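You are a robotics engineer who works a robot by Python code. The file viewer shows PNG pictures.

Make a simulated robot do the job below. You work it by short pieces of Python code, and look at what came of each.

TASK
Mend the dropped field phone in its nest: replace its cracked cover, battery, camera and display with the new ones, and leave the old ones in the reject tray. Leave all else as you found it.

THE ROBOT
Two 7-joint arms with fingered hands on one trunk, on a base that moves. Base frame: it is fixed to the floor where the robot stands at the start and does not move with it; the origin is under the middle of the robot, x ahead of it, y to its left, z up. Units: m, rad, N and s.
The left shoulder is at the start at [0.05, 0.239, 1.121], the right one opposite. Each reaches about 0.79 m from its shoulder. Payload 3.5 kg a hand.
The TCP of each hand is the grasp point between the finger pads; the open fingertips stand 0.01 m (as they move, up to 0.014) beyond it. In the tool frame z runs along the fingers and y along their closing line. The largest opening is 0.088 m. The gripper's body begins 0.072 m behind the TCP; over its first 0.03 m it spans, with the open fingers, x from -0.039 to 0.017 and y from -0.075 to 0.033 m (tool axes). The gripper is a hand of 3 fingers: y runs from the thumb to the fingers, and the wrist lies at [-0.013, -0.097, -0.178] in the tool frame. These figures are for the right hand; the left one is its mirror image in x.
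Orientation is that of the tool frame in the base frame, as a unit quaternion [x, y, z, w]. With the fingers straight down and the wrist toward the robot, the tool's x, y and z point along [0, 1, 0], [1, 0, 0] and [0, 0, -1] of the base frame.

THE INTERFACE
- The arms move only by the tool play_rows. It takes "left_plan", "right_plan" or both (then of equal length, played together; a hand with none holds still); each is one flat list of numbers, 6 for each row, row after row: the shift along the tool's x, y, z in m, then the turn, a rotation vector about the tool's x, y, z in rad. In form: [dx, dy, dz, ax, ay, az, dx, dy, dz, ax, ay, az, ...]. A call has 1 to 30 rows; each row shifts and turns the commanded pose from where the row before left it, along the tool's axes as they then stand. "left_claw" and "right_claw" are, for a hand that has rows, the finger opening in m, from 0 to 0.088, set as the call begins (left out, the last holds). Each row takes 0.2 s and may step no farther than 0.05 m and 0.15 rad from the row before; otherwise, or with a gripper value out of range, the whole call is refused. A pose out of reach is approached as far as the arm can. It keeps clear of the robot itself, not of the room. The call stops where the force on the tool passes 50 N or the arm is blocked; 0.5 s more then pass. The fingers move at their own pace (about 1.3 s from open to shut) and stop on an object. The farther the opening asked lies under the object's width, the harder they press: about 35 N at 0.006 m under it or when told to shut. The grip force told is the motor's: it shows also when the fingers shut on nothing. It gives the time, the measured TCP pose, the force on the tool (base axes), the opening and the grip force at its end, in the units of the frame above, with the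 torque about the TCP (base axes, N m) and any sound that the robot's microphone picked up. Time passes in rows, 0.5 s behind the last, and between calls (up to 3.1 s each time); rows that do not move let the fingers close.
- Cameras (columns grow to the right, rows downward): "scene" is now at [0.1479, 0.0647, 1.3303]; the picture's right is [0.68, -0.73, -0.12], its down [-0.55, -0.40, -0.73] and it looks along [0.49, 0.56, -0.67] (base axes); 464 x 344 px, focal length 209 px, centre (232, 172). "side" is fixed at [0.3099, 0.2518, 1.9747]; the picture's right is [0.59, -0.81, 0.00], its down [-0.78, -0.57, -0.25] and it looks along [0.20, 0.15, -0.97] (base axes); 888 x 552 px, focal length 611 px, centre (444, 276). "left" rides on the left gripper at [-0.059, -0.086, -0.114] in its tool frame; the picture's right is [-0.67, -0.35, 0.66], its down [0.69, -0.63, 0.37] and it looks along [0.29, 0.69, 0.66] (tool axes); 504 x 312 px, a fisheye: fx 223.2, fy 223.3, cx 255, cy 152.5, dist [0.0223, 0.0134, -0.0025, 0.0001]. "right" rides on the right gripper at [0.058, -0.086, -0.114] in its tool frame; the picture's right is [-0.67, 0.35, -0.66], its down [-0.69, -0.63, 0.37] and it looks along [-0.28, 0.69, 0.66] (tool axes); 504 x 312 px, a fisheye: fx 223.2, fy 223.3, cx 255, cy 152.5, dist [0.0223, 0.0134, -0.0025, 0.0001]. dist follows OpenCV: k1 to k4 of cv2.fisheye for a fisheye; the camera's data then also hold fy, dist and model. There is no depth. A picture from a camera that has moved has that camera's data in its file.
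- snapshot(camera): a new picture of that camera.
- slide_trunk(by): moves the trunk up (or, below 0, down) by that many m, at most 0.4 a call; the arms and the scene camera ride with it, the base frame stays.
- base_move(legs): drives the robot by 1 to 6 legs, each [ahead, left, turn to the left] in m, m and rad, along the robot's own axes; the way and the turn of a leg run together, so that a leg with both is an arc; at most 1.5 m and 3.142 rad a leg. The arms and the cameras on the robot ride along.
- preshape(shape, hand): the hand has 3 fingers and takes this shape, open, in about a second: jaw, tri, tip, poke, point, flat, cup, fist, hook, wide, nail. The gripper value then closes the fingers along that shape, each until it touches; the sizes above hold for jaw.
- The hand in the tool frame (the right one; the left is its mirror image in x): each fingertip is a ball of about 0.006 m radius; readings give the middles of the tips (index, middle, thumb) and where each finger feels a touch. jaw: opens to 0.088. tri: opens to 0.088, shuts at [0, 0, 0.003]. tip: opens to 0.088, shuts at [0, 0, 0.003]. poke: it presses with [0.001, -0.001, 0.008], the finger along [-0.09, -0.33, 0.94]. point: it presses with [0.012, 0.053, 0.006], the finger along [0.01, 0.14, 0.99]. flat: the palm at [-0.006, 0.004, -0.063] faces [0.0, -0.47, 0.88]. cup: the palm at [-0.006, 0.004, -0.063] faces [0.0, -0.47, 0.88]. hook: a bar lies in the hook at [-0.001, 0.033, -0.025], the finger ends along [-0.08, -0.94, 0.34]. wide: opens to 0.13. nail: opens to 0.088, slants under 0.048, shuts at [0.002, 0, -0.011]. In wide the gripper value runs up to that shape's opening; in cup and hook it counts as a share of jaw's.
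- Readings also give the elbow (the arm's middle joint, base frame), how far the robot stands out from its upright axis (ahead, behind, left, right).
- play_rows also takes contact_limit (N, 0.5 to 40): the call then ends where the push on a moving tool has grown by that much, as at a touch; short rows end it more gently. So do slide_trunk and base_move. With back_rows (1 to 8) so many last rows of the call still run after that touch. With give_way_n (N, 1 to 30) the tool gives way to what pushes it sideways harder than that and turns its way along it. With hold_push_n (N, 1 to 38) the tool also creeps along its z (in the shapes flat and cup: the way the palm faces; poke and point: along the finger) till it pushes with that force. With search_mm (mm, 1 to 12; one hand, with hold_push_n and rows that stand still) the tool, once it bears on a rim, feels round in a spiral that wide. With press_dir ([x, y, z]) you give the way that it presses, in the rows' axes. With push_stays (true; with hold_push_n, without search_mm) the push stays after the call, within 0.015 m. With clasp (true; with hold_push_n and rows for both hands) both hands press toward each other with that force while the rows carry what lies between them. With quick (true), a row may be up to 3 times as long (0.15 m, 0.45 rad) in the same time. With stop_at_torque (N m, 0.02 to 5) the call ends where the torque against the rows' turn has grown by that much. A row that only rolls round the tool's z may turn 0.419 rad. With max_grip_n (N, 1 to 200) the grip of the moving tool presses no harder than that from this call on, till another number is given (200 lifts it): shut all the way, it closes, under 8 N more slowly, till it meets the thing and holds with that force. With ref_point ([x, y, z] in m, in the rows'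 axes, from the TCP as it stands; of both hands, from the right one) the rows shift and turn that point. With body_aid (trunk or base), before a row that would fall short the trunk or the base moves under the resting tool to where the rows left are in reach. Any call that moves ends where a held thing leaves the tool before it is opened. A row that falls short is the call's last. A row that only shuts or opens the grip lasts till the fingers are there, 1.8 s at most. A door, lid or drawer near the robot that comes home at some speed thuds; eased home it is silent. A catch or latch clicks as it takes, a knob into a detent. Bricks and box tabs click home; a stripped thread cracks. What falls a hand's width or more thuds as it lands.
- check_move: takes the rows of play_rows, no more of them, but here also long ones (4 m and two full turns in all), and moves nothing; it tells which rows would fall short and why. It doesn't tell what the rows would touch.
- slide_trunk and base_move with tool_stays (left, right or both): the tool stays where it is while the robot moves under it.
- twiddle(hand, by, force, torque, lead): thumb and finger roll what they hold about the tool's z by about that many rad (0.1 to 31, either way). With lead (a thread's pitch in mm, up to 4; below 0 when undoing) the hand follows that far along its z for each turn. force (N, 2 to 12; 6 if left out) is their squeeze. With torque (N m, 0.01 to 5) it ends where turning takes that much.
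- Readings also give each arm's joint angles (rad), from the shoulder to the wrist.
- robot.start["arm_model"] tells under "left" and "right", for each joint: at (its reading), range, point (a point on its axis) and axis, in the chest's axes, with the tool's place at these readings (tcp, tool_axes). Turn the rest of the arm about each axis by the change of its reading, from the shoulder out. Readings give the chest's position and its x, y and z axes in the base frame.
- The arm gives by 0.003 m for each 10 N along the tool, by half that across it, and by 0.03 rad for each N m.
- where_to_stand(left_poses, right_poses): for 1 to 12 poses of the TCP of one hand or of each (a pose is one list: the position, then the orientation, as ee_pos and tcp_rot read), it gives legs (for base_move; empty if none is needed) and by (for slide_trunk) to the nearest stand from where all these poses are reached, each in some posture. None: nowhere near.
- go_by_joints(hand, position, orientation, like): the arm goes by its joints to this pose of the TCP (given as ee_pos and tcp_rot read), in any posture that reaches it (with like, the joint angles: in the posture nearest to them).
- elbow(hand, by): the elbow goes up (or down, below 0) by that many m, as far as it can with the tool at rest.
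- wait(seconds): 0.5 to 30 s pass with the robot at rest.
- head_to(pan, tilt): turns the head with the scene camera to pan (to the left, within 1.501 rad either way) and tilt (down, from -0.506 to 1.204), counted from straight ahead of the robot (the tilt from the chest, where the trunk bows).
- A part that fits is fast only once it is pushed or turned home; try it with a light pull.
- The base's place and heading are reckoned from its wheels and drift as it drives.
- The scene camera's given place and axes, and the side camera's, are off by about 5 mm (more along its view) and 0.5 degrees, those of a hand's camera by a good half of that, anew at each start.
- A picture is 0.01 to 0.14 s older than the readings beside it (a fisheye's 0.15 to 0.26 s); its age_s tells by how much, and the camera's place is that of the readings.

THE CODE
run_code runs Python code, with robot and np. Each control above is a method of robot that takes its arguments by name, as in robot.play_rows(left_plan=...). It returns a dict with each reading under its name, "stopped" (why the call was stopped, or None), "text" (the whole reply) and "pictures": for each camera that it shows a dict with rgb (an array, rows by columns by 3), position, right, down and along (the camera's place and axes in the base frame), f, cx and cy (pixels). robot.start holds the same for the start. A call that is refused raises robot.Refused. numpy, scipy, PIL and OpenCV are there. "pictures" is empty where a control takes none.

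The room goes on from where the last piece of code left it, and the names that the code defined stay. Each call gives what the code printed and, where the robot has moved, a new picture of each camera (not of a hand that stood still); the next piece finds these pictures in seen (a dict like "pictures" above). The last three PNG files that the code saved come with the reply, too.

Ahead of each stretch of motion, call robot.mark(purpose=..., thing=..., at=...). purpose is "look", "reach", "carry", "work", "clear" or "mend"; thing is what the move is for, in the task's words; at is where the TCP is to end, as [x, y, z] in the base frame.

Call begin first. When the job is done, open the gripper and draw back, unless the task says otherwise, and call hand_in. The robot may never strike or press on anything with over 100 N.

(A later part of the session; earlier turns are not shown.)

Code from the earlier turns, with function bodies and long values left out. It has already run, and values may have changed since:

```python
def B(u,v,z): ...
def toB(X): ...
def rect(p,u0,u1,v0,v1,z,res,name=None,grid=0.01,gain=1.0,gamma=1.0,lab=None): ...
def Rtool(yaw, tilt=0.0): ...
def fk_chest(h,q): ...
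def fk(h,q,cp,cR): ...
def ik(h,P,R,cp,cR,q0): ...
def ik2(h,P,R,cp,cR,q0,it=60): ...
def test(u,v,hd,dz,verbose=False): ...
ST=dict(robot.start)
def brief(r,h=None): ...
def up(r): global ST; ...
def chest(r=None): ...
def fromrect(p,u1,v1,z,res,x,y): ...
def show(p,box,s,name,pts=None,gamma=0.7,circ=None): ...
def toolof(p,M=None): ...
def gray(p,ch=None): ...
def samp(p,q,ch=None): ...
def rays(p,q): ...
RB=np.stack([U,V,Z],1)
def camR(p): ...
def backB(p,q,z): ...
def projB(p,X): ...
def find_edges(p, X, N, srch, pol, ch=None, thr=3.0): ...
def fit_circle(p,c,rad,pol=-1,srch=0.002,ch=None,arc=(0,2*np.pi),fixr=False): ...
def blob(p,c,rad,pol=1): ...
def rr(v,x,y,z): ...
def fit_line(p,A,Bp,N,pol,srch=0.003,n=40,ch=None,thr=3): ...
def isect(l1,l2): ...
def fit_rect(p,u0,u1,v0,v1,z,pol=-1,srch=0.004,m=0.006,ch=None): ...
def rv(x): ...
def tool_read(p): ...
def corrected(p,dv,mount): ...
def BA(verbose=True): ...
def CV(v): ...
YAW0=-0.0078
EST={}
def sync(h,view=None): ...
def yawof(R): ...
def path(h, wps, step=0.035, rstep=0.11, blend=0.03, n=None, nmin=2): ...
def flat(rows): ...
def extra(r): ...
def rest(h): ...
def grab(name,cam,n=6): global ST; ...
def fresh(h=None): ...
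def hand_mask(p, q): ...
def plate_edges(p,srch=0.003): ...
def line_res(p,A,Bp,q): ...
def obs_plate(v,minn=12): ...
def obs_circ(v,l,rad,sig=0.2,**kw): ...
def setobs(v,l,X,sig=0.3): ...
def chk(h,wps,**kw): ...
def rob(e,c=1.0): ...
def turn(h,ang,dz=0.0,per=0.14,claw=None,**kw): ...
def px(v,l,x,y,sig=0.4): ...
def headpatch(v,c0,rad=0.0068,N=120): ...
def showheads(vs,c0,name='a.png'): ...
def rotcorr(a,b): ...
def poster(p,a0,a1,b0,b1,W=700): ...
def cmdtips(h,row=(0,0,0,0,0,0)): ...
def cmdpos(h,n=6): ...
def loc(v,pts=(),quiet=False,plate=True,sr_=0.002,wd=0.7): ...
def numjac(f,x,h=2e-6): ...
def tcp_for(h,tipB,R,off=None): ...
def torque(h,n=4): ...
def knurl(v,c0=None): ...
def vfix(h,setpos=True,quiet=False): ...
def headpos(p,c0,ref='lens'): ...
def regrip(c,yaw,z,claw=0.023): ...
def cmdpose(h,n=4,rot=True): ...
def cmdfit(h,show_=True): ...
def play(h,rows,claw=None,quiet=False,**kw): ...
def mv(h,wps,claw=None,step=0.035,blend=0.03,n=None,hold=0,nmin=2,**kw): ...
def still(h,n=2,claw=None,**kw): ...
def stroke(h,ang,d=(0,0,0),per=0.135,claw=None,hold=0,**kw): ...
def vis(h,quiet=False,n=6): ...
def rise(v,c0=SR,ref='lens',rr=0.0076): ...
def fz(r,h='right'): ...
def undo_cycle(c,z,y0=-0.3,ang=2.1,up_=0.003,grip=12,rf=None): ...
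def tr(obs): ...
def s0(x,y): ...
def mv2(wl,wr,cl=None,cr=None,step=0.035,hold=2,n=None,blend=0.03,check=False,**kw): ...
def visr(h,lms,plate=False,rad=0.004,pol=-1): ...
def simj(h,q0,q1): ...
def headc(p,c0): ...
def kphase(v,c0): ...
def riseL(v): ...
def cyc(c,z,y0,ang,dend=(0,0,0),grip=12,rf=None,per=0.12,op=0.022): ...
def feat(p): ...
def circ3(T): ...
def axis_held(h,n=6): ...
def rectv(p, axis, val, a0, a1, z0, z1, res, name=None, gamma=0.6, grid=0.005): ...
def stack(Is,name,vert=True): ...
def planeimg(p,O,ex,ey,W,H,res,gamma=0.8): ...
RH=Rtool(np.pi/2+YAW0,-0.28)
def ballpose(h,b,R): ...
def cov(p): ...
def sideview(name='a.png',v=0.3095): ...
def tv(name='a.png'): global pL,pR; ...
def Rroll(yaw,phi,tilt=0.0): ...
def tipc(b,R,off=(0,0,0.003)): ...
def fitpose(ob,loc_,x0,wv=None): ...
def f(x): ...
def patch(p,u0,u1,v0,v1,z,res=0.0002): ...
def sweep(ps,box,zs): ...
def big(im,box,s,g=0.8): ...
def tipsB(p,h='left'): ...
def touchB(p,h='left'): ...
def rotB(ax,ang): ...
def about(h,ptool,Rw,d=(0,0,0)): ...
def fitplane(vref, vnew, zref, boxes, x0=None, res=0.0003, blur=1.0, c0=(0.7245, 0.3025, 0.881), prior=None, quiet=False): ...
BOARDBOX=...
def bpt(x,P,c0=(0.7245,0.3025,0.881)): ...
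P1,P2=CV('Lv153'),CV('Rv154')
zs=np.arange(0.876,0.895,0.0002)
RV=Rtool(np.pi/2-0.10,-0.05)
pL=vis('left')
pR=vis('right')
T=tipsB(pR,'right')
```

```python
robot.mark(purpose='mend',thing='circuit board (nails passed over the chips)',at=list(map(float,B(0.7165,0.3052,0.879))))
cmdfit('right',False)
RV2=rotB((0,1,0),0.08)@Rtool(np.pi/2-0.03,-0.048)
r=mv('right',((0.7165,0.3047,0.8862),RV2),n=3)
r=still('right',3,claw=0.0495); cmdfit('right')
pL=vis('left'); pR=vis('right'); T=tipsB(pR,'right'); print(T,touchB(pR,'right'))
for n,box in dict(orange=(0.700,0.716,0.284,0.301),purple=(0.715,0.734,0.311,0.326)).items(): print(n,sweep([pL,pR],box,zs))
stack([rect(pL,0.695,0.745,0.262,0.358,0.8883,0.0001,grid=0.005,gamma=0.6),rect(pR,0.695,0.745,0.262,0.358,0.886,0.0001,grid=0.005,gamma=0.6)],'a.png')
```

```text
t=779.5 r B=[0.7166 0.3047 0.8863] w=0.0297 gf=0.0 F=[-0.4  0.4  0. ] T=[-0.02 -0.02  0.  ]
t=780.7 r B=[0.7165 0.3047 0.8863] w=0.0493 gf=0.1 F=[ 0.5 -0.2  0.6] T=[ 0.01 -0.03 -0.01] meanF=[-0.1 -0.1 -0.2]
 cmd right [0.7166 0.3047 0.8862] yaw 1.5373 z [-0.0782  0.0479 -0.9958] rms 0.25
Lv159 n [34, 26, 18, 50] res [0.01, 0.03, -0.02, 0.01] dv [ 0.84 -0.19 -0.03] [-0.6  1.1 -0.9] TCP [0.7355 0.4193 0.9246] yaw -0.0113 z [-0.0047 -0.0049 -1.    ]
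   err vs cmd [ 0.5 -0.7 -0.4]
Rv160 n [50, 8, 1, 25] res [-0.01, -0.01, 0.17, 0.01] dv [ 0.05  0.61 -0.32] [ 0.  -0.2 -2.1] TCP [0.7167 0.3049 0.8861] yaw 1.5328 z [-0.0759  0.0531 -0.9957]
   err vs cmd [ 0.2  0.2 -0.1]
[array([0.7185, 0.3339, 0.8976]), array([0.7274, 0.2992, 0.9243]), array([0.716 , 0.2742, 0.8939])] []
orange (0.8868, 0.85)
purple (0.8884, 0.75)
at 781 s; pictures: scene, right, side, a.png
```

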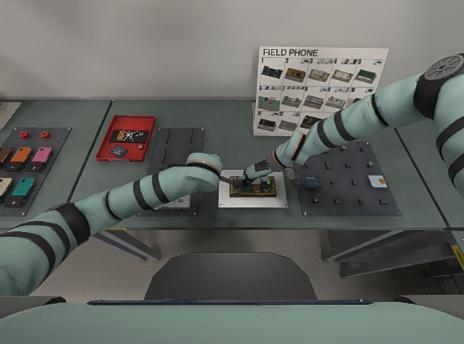

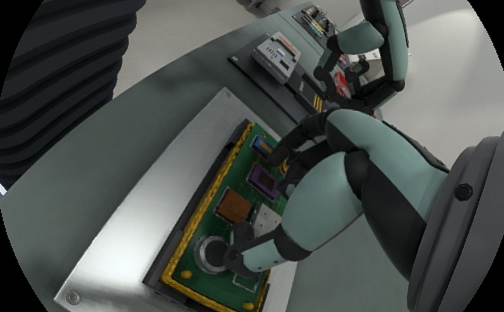

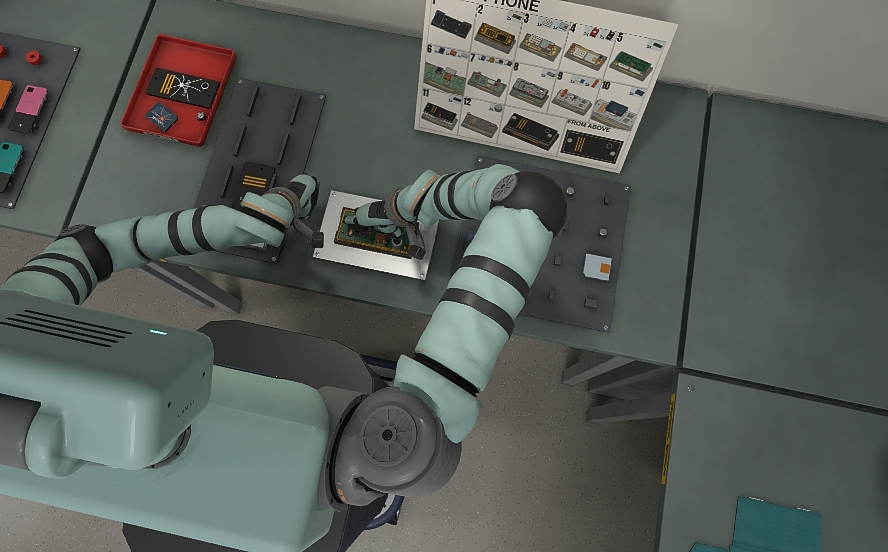

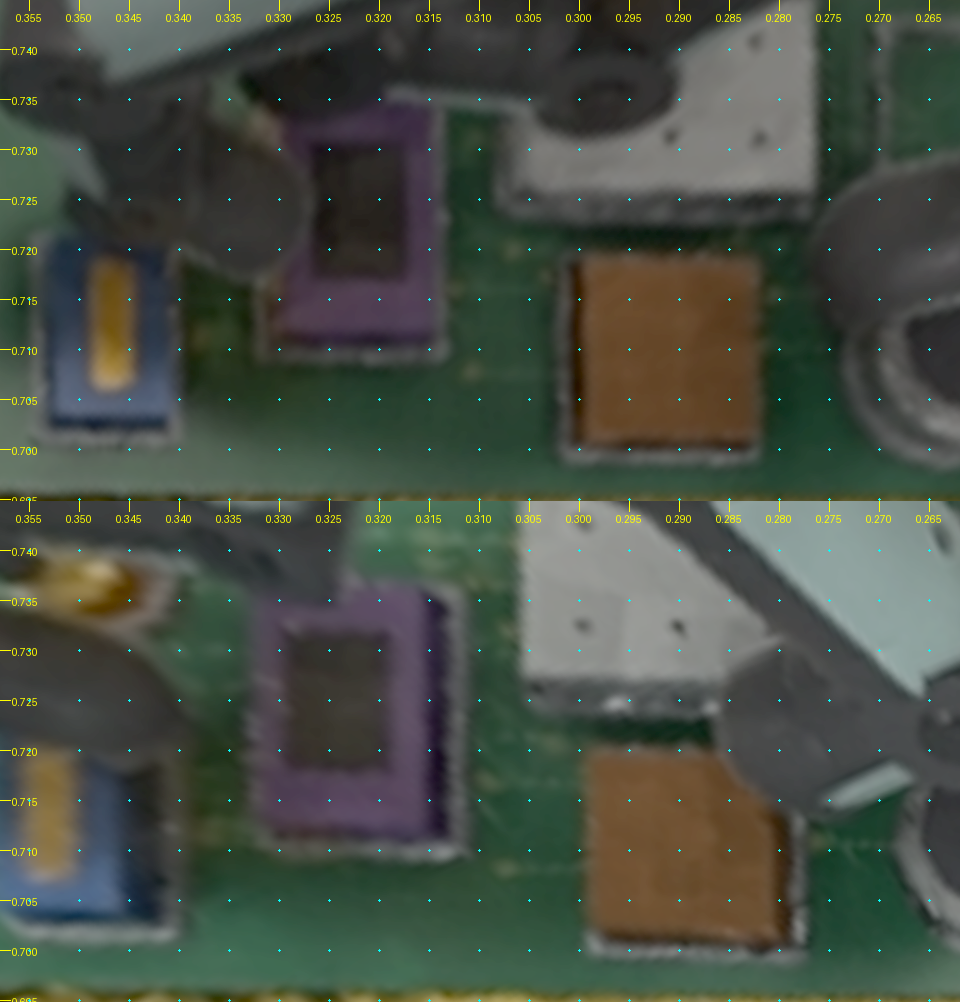

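```python
r=mv('right',(EST['right'][0]+[-0.0006,0.0012,-0.0055],None),n=3,hold=5,hold_push_n=7,push_stays=True)
pR=vis('right'); print(tipsB(pR,'right'),touchB(pR,'right'))
r=still('right',4,claw=0.036,max_grip_n=7.5,hold_push_n=7,push_stays=True)
pL=vis('left'); pR=vis('right'); T=tipsB(pR,'right'); print(T,touchB(pR,'right'))
show(pL,(330,40,490,200),6,'a.png',gamma=0.55); show(pR,(170,120,330,280),6,'b.png',gamma=0.55)
```

```text
t=782.8 r B=[0.7151 0.3067 0.8824] w=0.0496 gf=0.0 F=[ 1.  -1.1  8.4] T=[-0.02  0.04 -0.02] meanF=[ 0.8 -1.7  8.7]
    right_touch: [[0.0002, 0.0361, -0.0067], -, [-0.0003, -0.0373, -0.0055]] tips [[0.0007, 0.0301, -0.0092], [-0.0079, -0.0034, -0.0392], [-0.0001, -0.0305, -0.0101]]
 cmd right [0.7159 0.306  0.8796] yaw 1.5372 z [-0.0785  0.0481 -0.9958] rms 0.26
Rv161 n [50, 8, 0, 24] res [-0.02, 0.02, -0.01] dv [ 0.7  -0.43 -0.86] [-0.6 -0.4 -3.5] TCP [0.7158 0.306  0.8814] yaw 1.5320 z [-0.0763  0.0543 -0.9956]
   err vs cmd [-0.  -0.   1.8]
[array([0.717 , 0.3355, 0.8922]), array([0.7266, 0.3002, 0.9196]), array([0.7155, 0.275 , 0.8899])] [array([0.7176, 0.3416, 0.89  ]), None, array([0.7151, 0.2684, 0.8849])]
t=784.2 r B=[0.7156 0.3061 0.8814] w=0.0428 gf=7.5 F=[ 0.2 -1.8  3.3] T=[0.02 0.02 0.02]
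    right_touch: [[-0.0021, 0.0247, -0.006], -, [-0.0022, -0.0258, -0.0034]] tips [[0.0014, 0.0276, -0.0111], [-0.0067, -0.0033, -0.0459], [0.0003, -0.029, -0.0104]]
  > stopped in row 1 (right hand): the held thing left the tool; the commanded pose is now the measured one
 cmd right [0.7161 0.3061 0.8803] yaw 1.5358 z [-0.0767  0.0496 -0.9958] rms 0.54
Lv162 n [34, 22, 20, 50] res [-0.03, 0.04, -0.05, 0.0] dv [ 0.78 -0.23 -0.04] [-1.   1.2 -1.2] TCP [0.7354 0.419  0.9247] yaw -0.0117 z [-0.0046 -0.005  -0.9999]
   err vs cmd [ 0.4 -1.  -0.3]
Rv163 n [50, 8, 0, 24] res [-0.02, 0.0, 0.03] dv [ 0.62 -0.23 -0.38] [-0.5 -0.3 -3.4] TCP [0.7157 0.3057 0.881 ] yaw 1.5326 z [-0.0764  0.054  -0.9956]
   err vs cmd [-0.3 -0.5  0.7]
[array([0.7162, 0.3327, 0.8935]), array([0.7258, 0.2997, 0.926 ]), array([0.7151, 0.2762, 0.8899])] [array([0.7192, 0.3299, 0.888 ]), None, array([0.7172, 0.2797, 0.8829])]
at 788 s; pictures: scene, right, side, a.png, b.png
```

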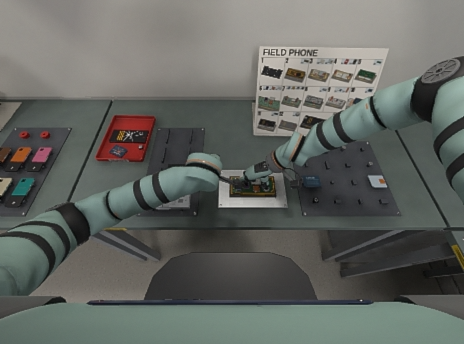

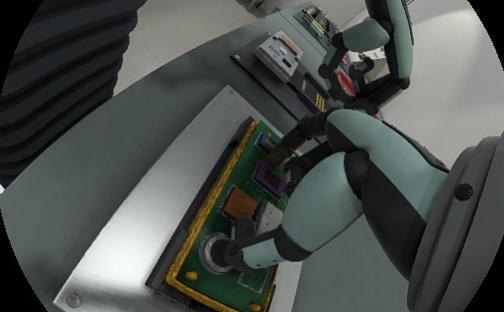

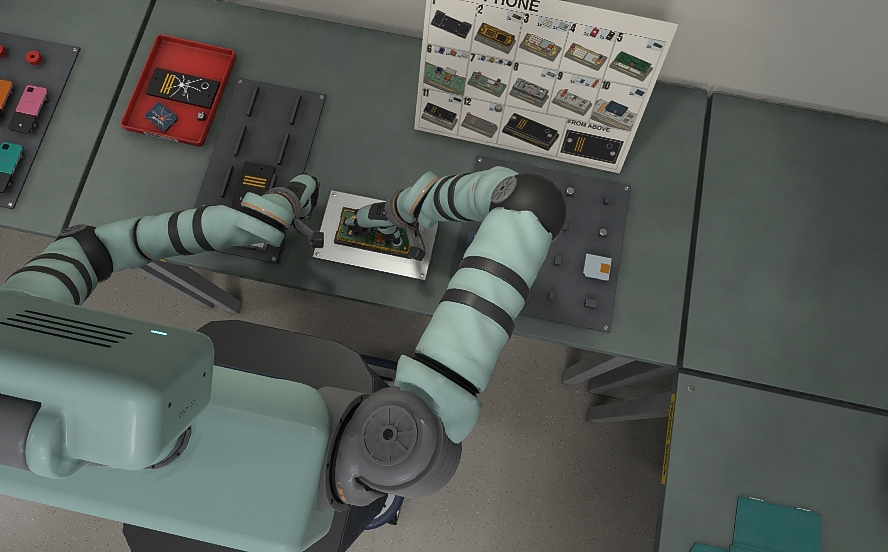

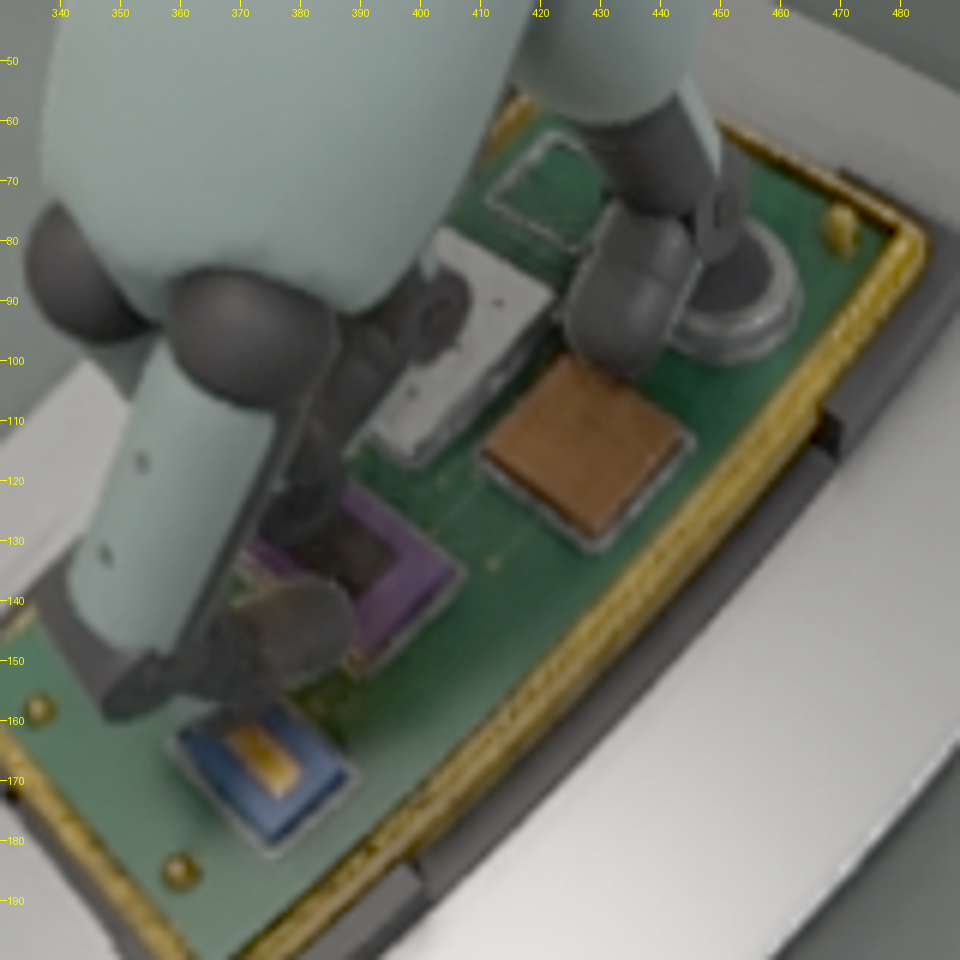

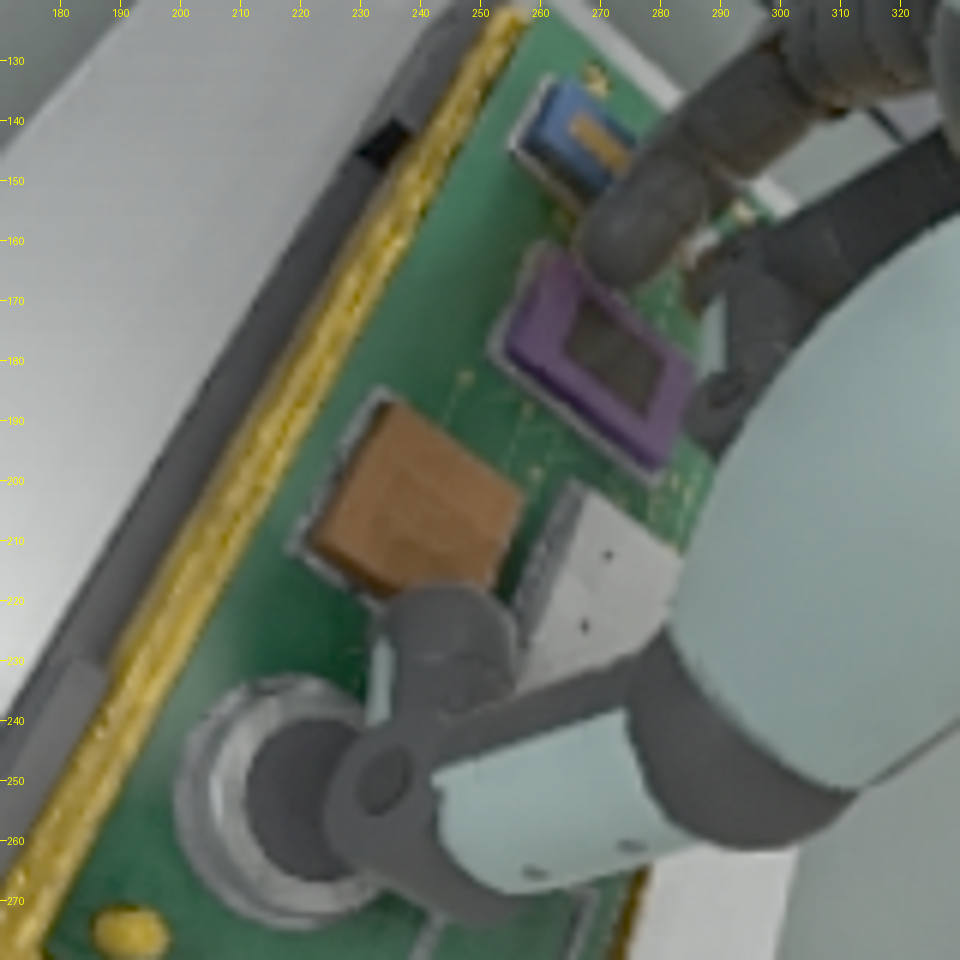

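```python
cmdfit('right',False)
p,R=EST['right']
r=mv('right',(p+[0,-0.0002,-0.0012],R@rv([0.03,0,0])),n=2,hold=5,hold_push_n=8,push_stays=True)
pL=vis('left'); pR=vis('right'); T=tipsB(pR,'right'); print(T,touchB(pR,'right'))
show(pL,(330,40,490,200),6,'a.png',gamma=0.55); show(pR,(170,120,330,280),6,'b.png',gamma=0.55)
```

```text
t=792.4 r B=[0.7153 0.3023 0.8784] w=0.0369 gf=0.0 F=[-0.4 -7.4  7.9] T=[0.12 0.   0.01] meanF=[ 0.3 -6.9  8.3]
    right_touch: [[0.0047, 0.0203, -0.0047], -, [-0.0012, -0.0251, -0.0064]] tips [[0.0004, 0.0224, -0.0109], [-0.0064, -0.0038, -0.0398], [0.0011, -0.0257, -0.0112]]
 cmd right [0.7156 0.3061 0.875 ] yaw 1.5381 z [-0.0776  0.0196 -0.9968] rms 0.26
Lv164 n [34, 22, 19, 50] res [-0.04, 0.04, -0.03, 0.01] dv [ 1.34  0.16 -0.17] [-1.   1.2  0.5] TCP [0.7351 0.4181 0.9248] yaw -0.0118 z [-0.003  -0.0038 -1.    ]
   err vs cmd [ 0.1 -1.9 -0.2]
Rv165 n [50, 9, 2, 25] res [-0.02, -0.01, 0.09, 0.03] dv [ 0.42  0.62 -0.97] [-0.  -0.1 -1.7] TCP [0.7156 0.3033 0.8773] yaw 1.5355 z [-0.0781  0.0193 -0.9968]
   err vs cmd [-0.  -2.8  2.3]
[array([0.7168, 0.3255, 0.8886]), array([0.7249, 0.2985, 0.9164]), array([0.7144, 0.2775, 0.8881])] [array([0.712 , 0.3237, 0.8827]), None, array([0.7164, 0.2781, 0.8832])]
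at 792 s; pictures: scene, right, side, a.png, b.png
```

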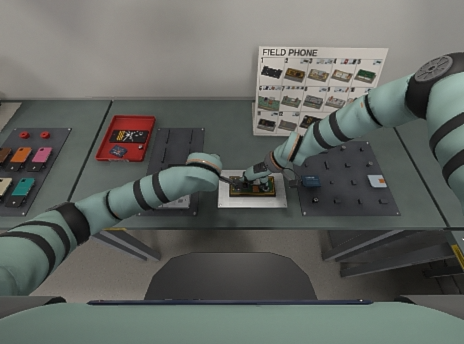

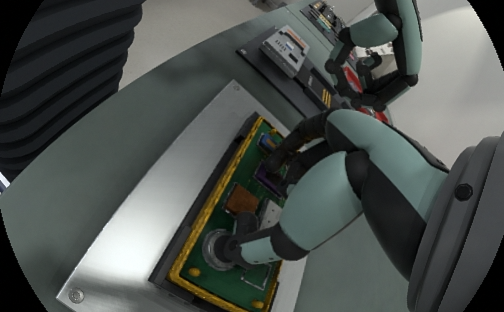

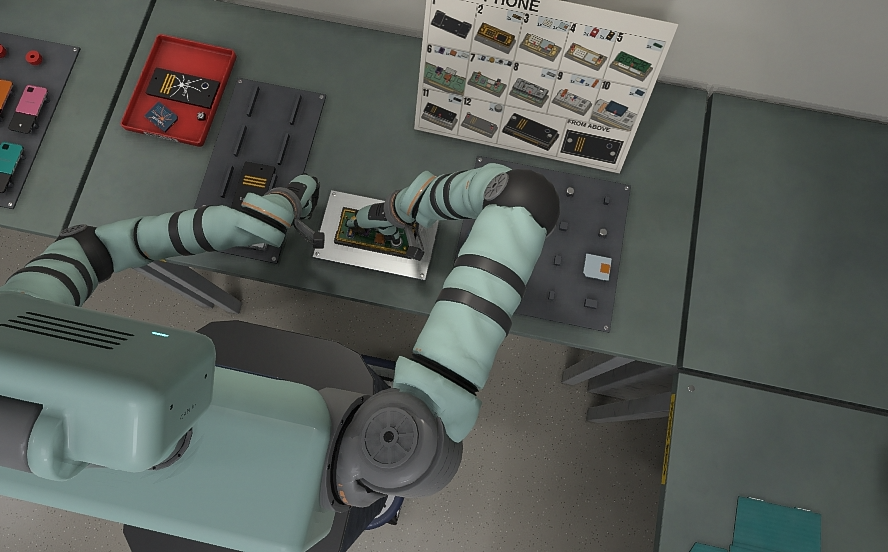

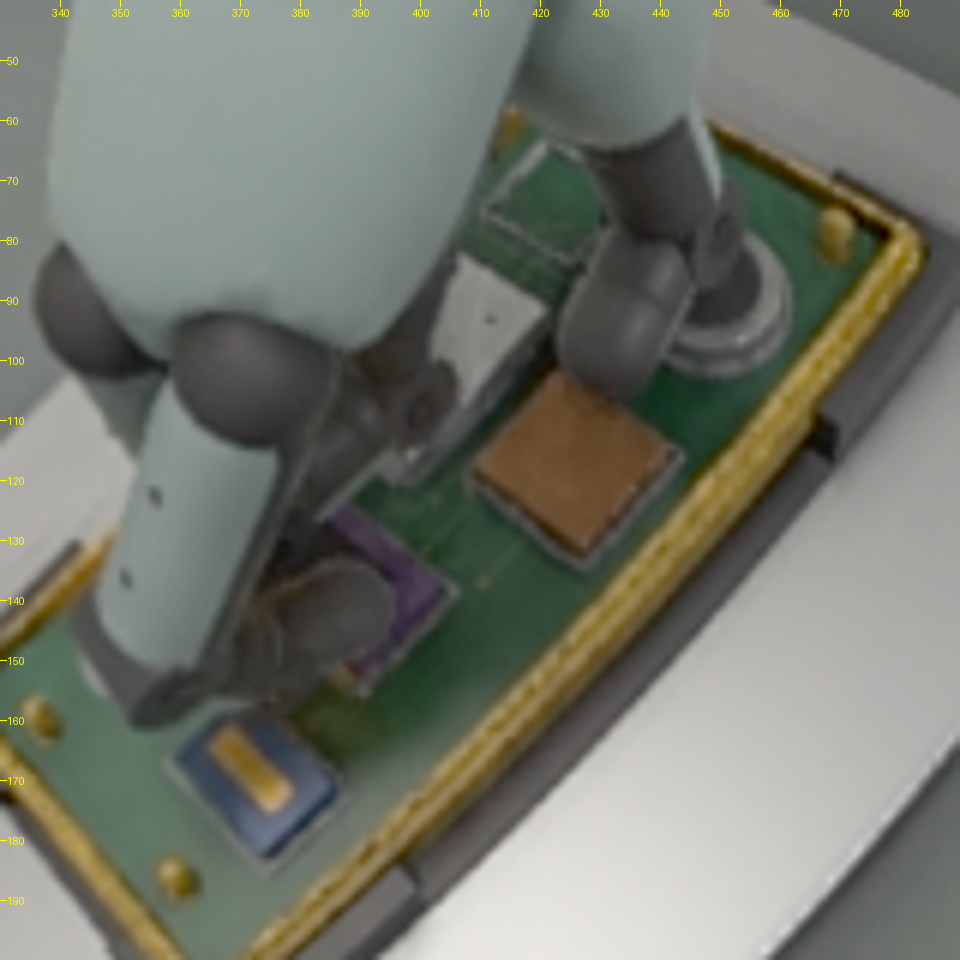

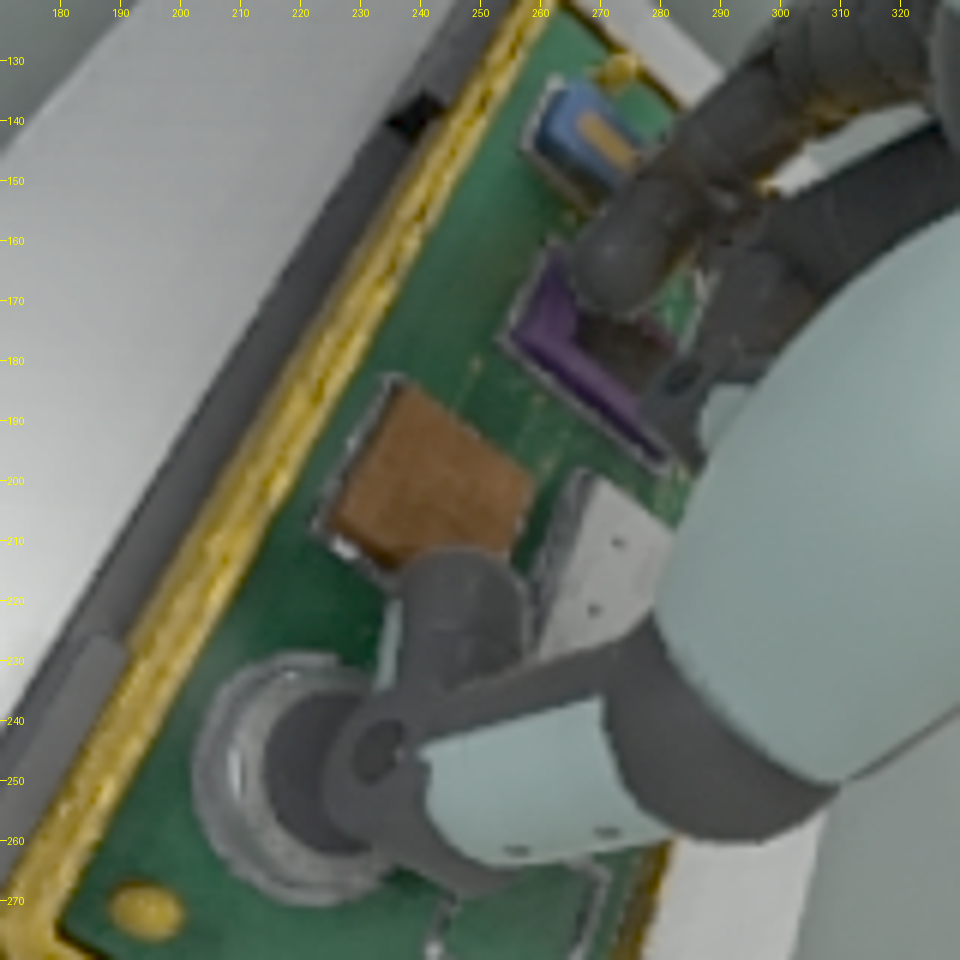

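```python
cmdfit('right',False); cmdfit('left',False)
NC=np.array([0.0025,0,-0.0055])
def Lpose(c,al,yaw=YAW0):
    R=Rroll(yaw,-al); return (np.array(c)-toB(R@NC),R)
robot.mark(purpose='mend',thing='circuit board (new grip, backed by the middle finger)',at=list(map(float,RB@Lpose((0.7245,0.3185,0.880),0.74)[0])))
cr=EST['right'][0]
wr=[(cr+[0,-0.0035,0.012],None),((0.72,0.27,0.915),None),((0.732,0.175,0.905),RH)]
wl=[Lpose((0.73,0.385,0.925),0.4),Lpose((0.7243,0.325,0.905),0.74),Lpose((0.7243,0.3185,0.889),0.74)]
b,eb=path('right',wr,step=0.03,blend=0.015); a,ea=path('left',wl,step=0.03)
a=np.vstack([np.zeros((4,6)),a]); n=max(len(a),len(b))+3
a=np.vstack([a,np.zeros((n-len(a),6))]); b=np.vstack([b,np.zeros((n-len(b),6))])
print(robot.check_move(left_plan=flat(a),right_plan=flat(b))['text'])
for q,nm in (([-0.058,-0.086,-0.114],'cam'),([0.013,-0.097,-0.178],'wrist'),([0.039,0,-0.072],'body')): print(nm,wl[-1][0]+toB(wl[-1][1]@q))
r=up(robot.play_rows(left_plan=flat(a),right_plan=flat(b),left_claw=0.03)); brief(r); cmdfit('left'); cmdfit('right')
pL=vis('left'); pR=vis('right'); print(tipsB(pL),touchB(pL),toB(pL['tp']+pL['tR']@NC))
show(pL,(190,110,360,270),6,'a.png',gamma=0.55)
rect(pL,0.695,0.755,0.285,0.36,0.8835,0.00008,'b.png',grid=0.005,gamma=0.55)
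```

```text
every row is in reach
left fingertips at the last pose, as now bent (base frame): [[0.532, 0.587, 0.898], [0.515, 0.617, 0.919], [0.524, 0.586, 0.897]]
right fingertips at the last pose, as now bent (base frame): [[0.587, 0.477, 0.922], [0.608, 0.45, 0.943], [0.606, 0.435, 0.909]]
cam [0.6385 0.3477 1.0099]
wrist [0.6283 0.4433 1.0093]
body [0.7249 0.3903 0.9135]
t=796.4 stop=None
 left B=[0.7227 0.3121 0.8854] w=0.0302 gf=0.2 F=[-0.8 -0.2  0. ] T=[-0.   -0.03 -0.01]
 right B=[0.7297 0.174  0.9033] w=0.0354 gf=0.0 F=[-0.2 -0.4 -0.3] T=[ 0.02  0.   -0.03]
 cmd left [0.7242 0.3128 0.8868] yaw -0.0078 z [-0.005  -0.6746 -0.7382] rms 0.24
 cmd right [0.732 0.175 0.905] yaw 1.5632 z [ 0.0021  0.2765 -0.961 ] rms 0.28
Lv166 n [32, 21, 50, 17] res [-0.02, 0.08, -0.04, 0.11] dv [ 1.43 -0.18  1.26] [ 0.1  1.9 -0.3] TCP [0.7247 0.3113 0.8873] yaw -0.0131 z [-0.008  -0.6734 -0.7393]
   err vs cmd [ 0.5 -1.5  0.6]
Rv167 n [50, 0, 28, 29] res [-0.01, 0.06, -0.28] dv [ 0.01  1.3  -0.06] [-3.   0.7 -2.1] TCP [0.7298 0.1748 0.9037] yaw 1.5552 z [ 0.0021  0.2749 -0.9614]
   err vs cmd [-2.3 -0.2 -1.3]
[array([0.7459, 0.318 , 0.8967]), array([0.7213, 0.3427, 0.9127]), array([0.703 , 0.3189, 0.8957])] [] [0.7247 0.3169 0.8897]
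at 796 s; pictures: scene, right, left, side, a.png, b.png
```

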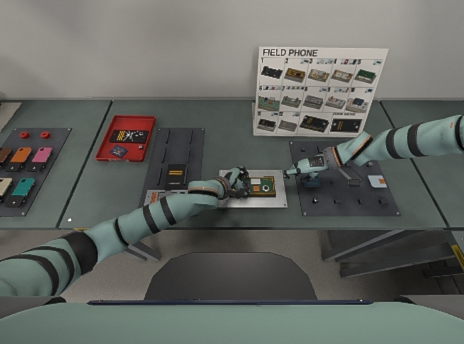

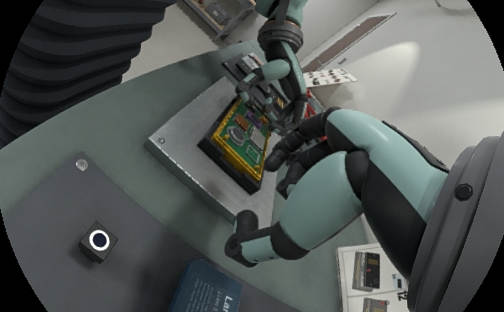

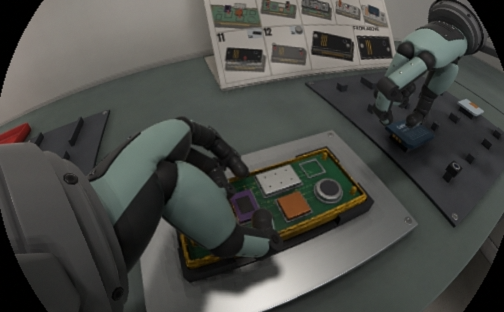

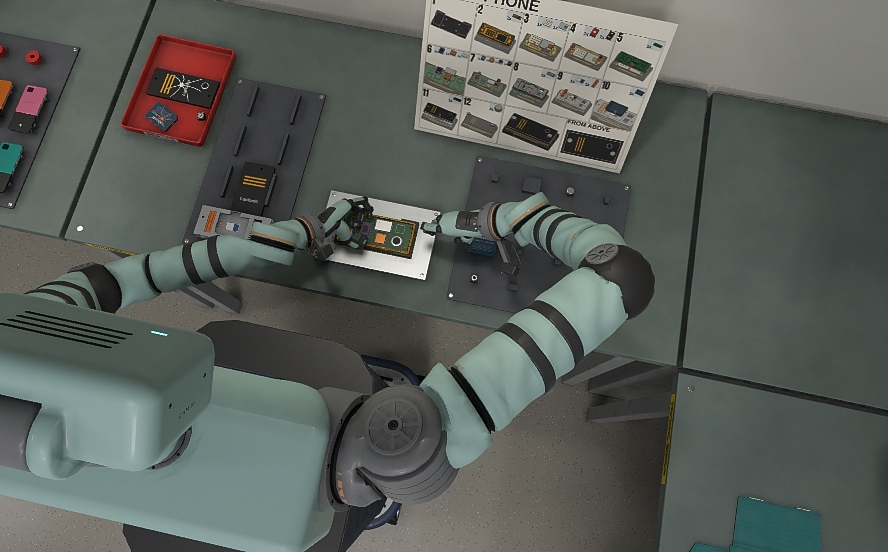

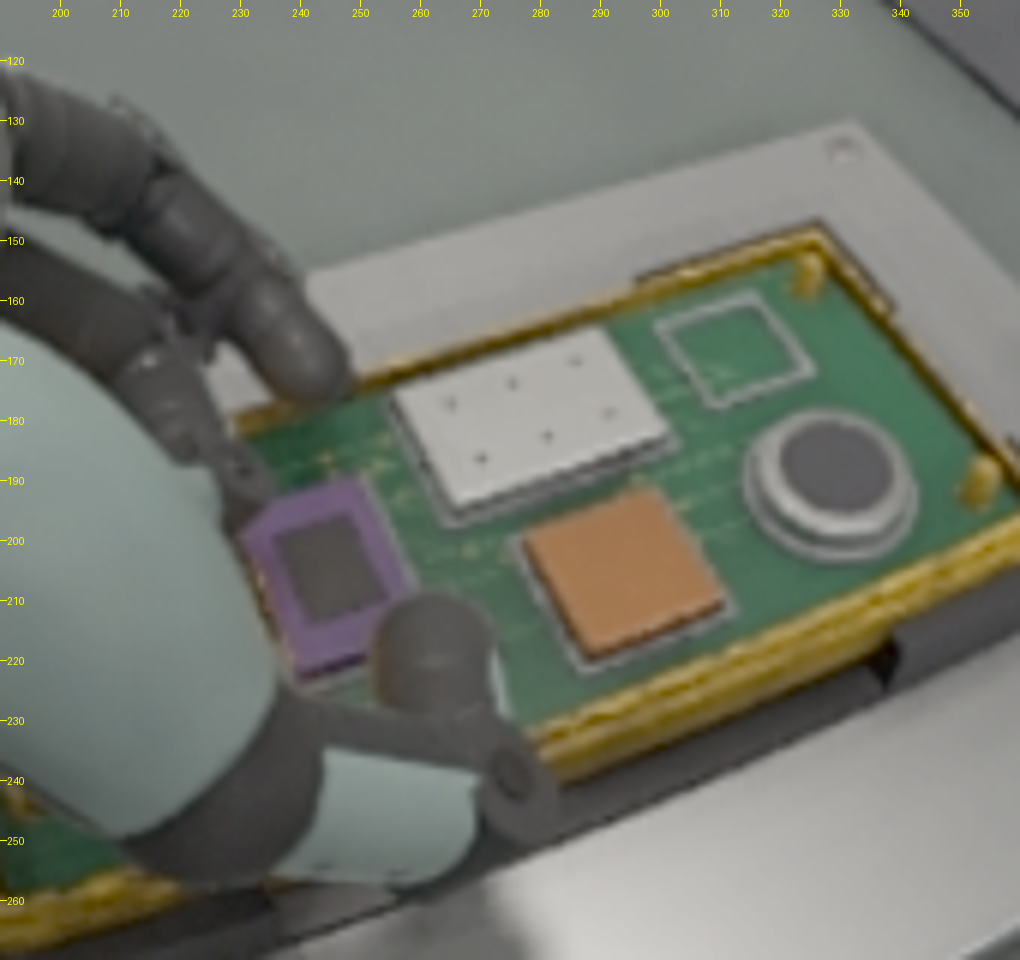

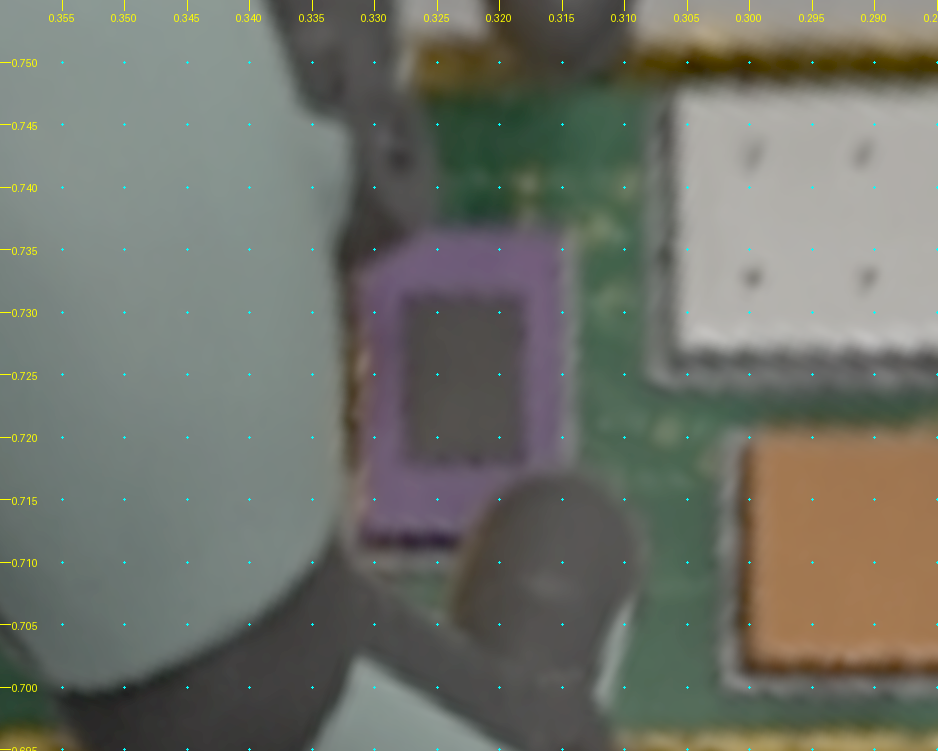

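```python
def down(h): return list(map(float,EST[h][1].T@np.array([0,0,-1.])))
robot.mark(purpose='reach',thing='circuit board, by its middle chip',at=list(map(float,RB@(EST['left'][0]+[0,0.003,-0.009]))))
r=mv('left',(EST['left'][0]+[0,0.0022,-0.0075],None),n=3,hold=4,hold_push_n=3.5,press_dir=down('left'),push_stays=True)
pL=vis('left'); print(tipsB(pL),touchB(pL),toB(pL['tp']+pL['tR']@NC))
r=still('left',4,claw=0.0,max_grip_n=9,hold_push_n=4,press_dir=down('left'),push_stays=True)
pL=vis('left'); pR=vis('right'); print(tipsB(pL),touchB(pL),toB(pL['tp']+pL['tR']@NC))
show(pL,(190,110,360,270),6,'a.png',gamma=0.55); show(pR,(205,60,305,160),9,'b.png',gamma=0.55)
```

```text
t=797.9 l B=[0.7236 0.3132 0.8768] w=0.0305 gf=0.1 F=[ 0.1 -0.1  3.4] T=[0.05 0.1  0.01] meanF=[0.2 0.2 4.7]
    left_touch: [-, -, [0.0032, -0.0267, -0.0083]] tips [[-0.0011, 0.0212, -0.0116], [0.0079, -0.0026, -0.0391], [-0.0019, -0.0213, -0.0123]]
 cmd left [0.724  0.3141 0.8756] yaw -0.0072 z [-0.0047 -0.6744 -0.7384] rms 0.22
Lv168 n [32, 23, 50, 15] res [-0.02, 0.04, -0.04, 0.05] dv [0.69 0.18 1.  ] [ 0.3  2.  -0.6] TCP [0.7246 0.3139 0.8776] yaw -0.0138 z [-0.0102 -0.6731 -0.7395]
   err vs cmd [ 0.6 -0.2  2. ]
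[array([0.7459, 0.3206, 0.8869]), array([0.7224, 0.3461, 0.9012]), array([0.7034, 0.3211, 0.888 ])] [None, None, array([0.698 , 0.3222, 0.8816])] [0.7246 0.3194 0.88  ]
t=799.7 l B=[0.7247 0.3153 0.8761] w=0.0213 gf=9.2 F=[ 1.1 -0.2  4.4] T=[ 0.05  0.03 -0.09] meanF=[0.9 0.3 4. ]
    left_touch: [[0.0019, 0.0137, -0.005], -, [0.0011, -0.0154, -0.005]] tips [[-0.0022, 0.0162, -0.0099], [0.0066, -0.0025, -0.0473], [-0.0021, -0.0179, -0.0113]]
 cmd left [0.724  0.3141 0.8756] yaw -0.0074 z [-0.0047 -0.6744 -0.7384] rms 0.24
Lv169 n [33, 22, 50, 15] res [-0.01, 0.02, -0.02, 0.04] dv [ 1.3  -1.3   0.96] [-0.6  0.2 -0.3] TCP [0.7256 0.3135 0.8776] yaw -0.0139 z [-0.0085 -0.6742 -0.7385]
   err vs cmd [ 1.6 -0.6  2. ]
Rv170 n [50, 0, 28, 28] res [-0.03, 0.01, -0.07] dv [ 0.5   0.88 -0.29] [-2.6 -1.1 -1.9] TCP [0.7302 0.1751 0.9048] yaw 1.5558 z [ 0.0026  0.276  -0.9611]
   err vs cmd [-1.9  0.1 -0.2]
[array([0.7419, 0.3184, 0.8864]), array([0.7236, 0.3503, 0.9081]), array([0.7078, 0.3199, 0.8873])] [array([0.7394, 0.3181, 0.88  ]), None, array([0.7103, 0.3179, 0.8805])] [0.7257 0.3191 0.8799]
at 800 s; pictures: scene, left, side, a.png, b.png
```

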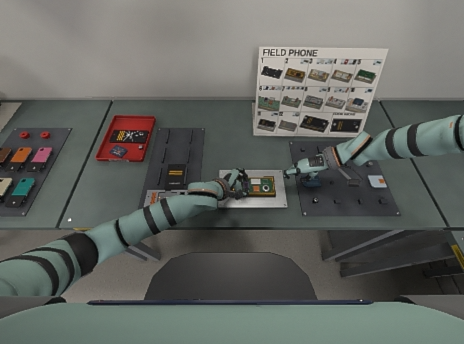

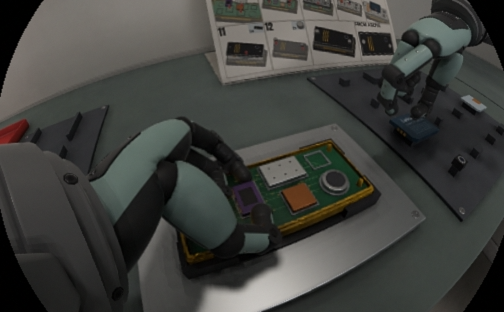

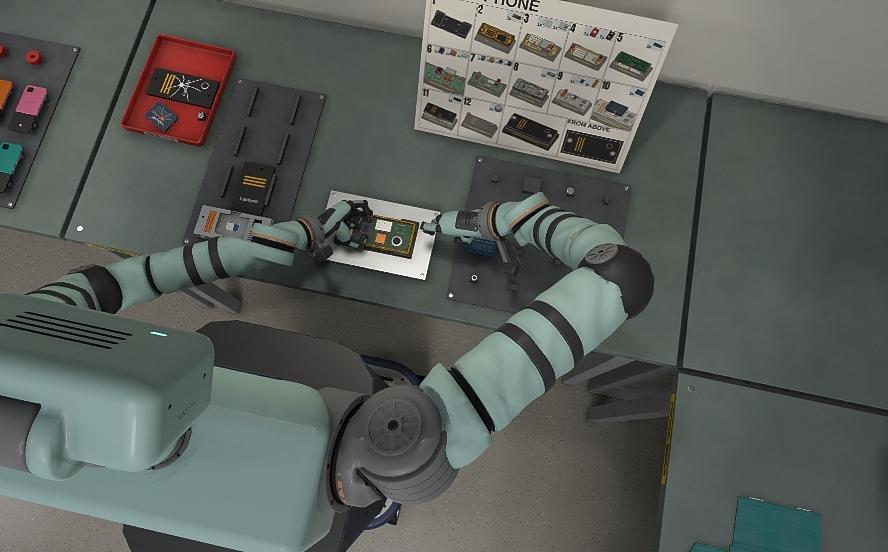

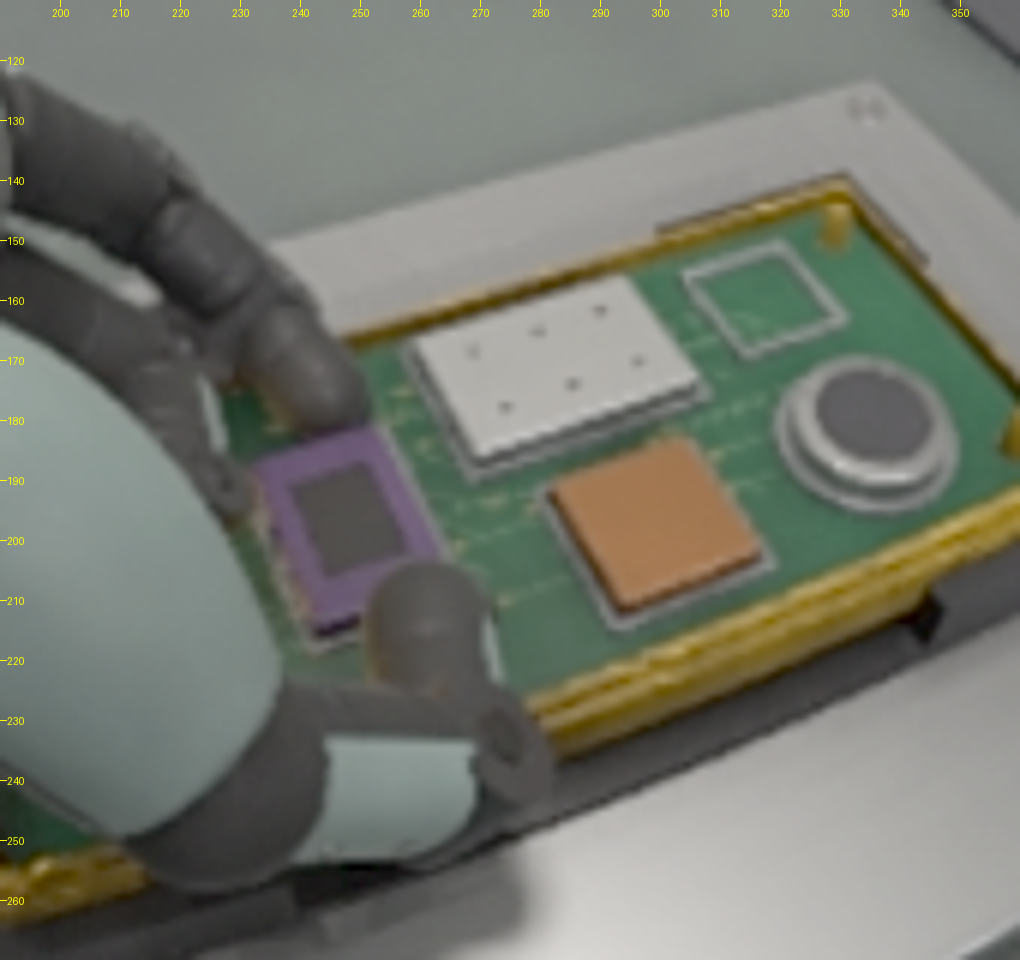

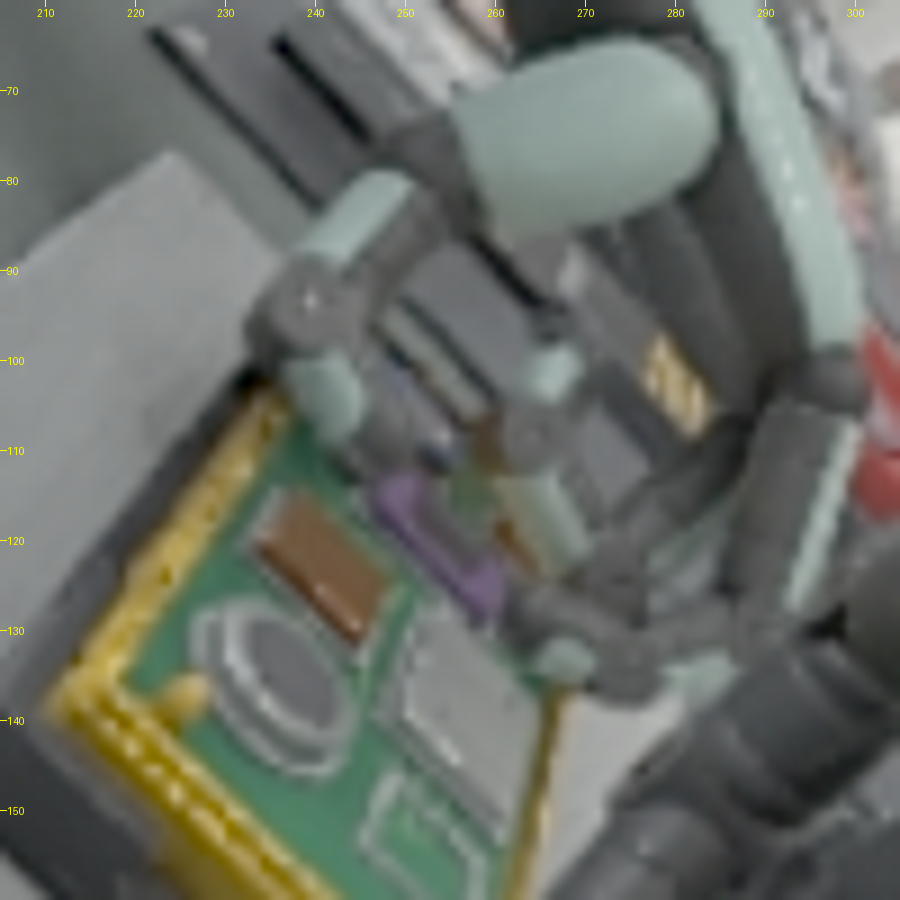

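```python
REFB=pL['name']; NC=np.array([0.0015,0,-0.005])
robot.mark(purpose='carry',thing='circuit board',at=list(map(float,B(0.85,0.312,0.85))))
cmdfit('left',False)
p1=(EST['left'][0]+[0.0002,0,0.003],None); p2=about('left',NC,rotB((1,0,0),-0.22),(0.0002,-0.0002,0.006))
r=mv('left',[p1,p2],n=6,blend=0.002,hold=2)
pL=vis('left',n=3); pR=vis('right',n=3); print(tipsB(pL),touchB(pL),toB(pL['tp']+pL['tR']@NC))
x=fitplane(REFB,pL['name'],0.881,[(b[0],b[1],b[2],b[3],b[4]-0.0008) for b in BOARDBOX[:4]],x0=[0,0,0.003,0.04,0,0]); print('right end',bpt(x,(0.7245,0.238,0.880)))
show(pL,(190,110,390,270),5,'a.png',gamma=0.55); show(pR,(205,60,305,160),9,'b.png',gamma=0.55)
```

```text
t=801.3 l B=[0.724  0.3138 0.881 ] w=0.0118 gf=8.2 F=[-0.8 -0.3  0.6] T=[-0.    0.02 -0.03]
  > stopped in row 6 (left hand): the held thing left the tool; the commanded pose is now the measured one
 cmd left [0.7244 0.3136 0.8817] yaw -0.0108 z [-0.0089 -0.7976 -0.6031] rms 0.42
Lv171 n [32, 20, 50, 10] res [0.0, 0.0, -0.01, 0.84] dv [ 1.79 -0.1   1.35] [-0.6 -0.1  0.4] TCP [0.7256 0.3132 0.8822] yaw -0.0143 z [-0.0134 -0.8002 -0.5996]
   err vs cmd [ 1.2 -0.4  0.5]
Rv172 n [50, 0, 28, 19] res [-0.03, 0.03, -0.05] dv [0.4  1.46 0.31] [-2.4 -0.8 -2.1] TCP [0.7303 0.175  0.9047] yaw 1.5557 z [ 0.0021  0.2763 -0.9611]
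   err vs cmd [-1.7  0.  -0.3]
[array([0.7336, 0.321 , 0.8916]), array([0.7237, 0.3557, 0.906 ]), array([0.7154, 0.3234, 0.8921])] [] [0.7256 0.3181 0.884 ]
Lv171 d mm [-0.18  0.76  0.57] rot [ 0.0047  0.0003 -0.0041] rms 0.19
right end [0.724  0.2388 0.8803]
at 802 s; pictures: scene, left, side, a.png, b.png
```

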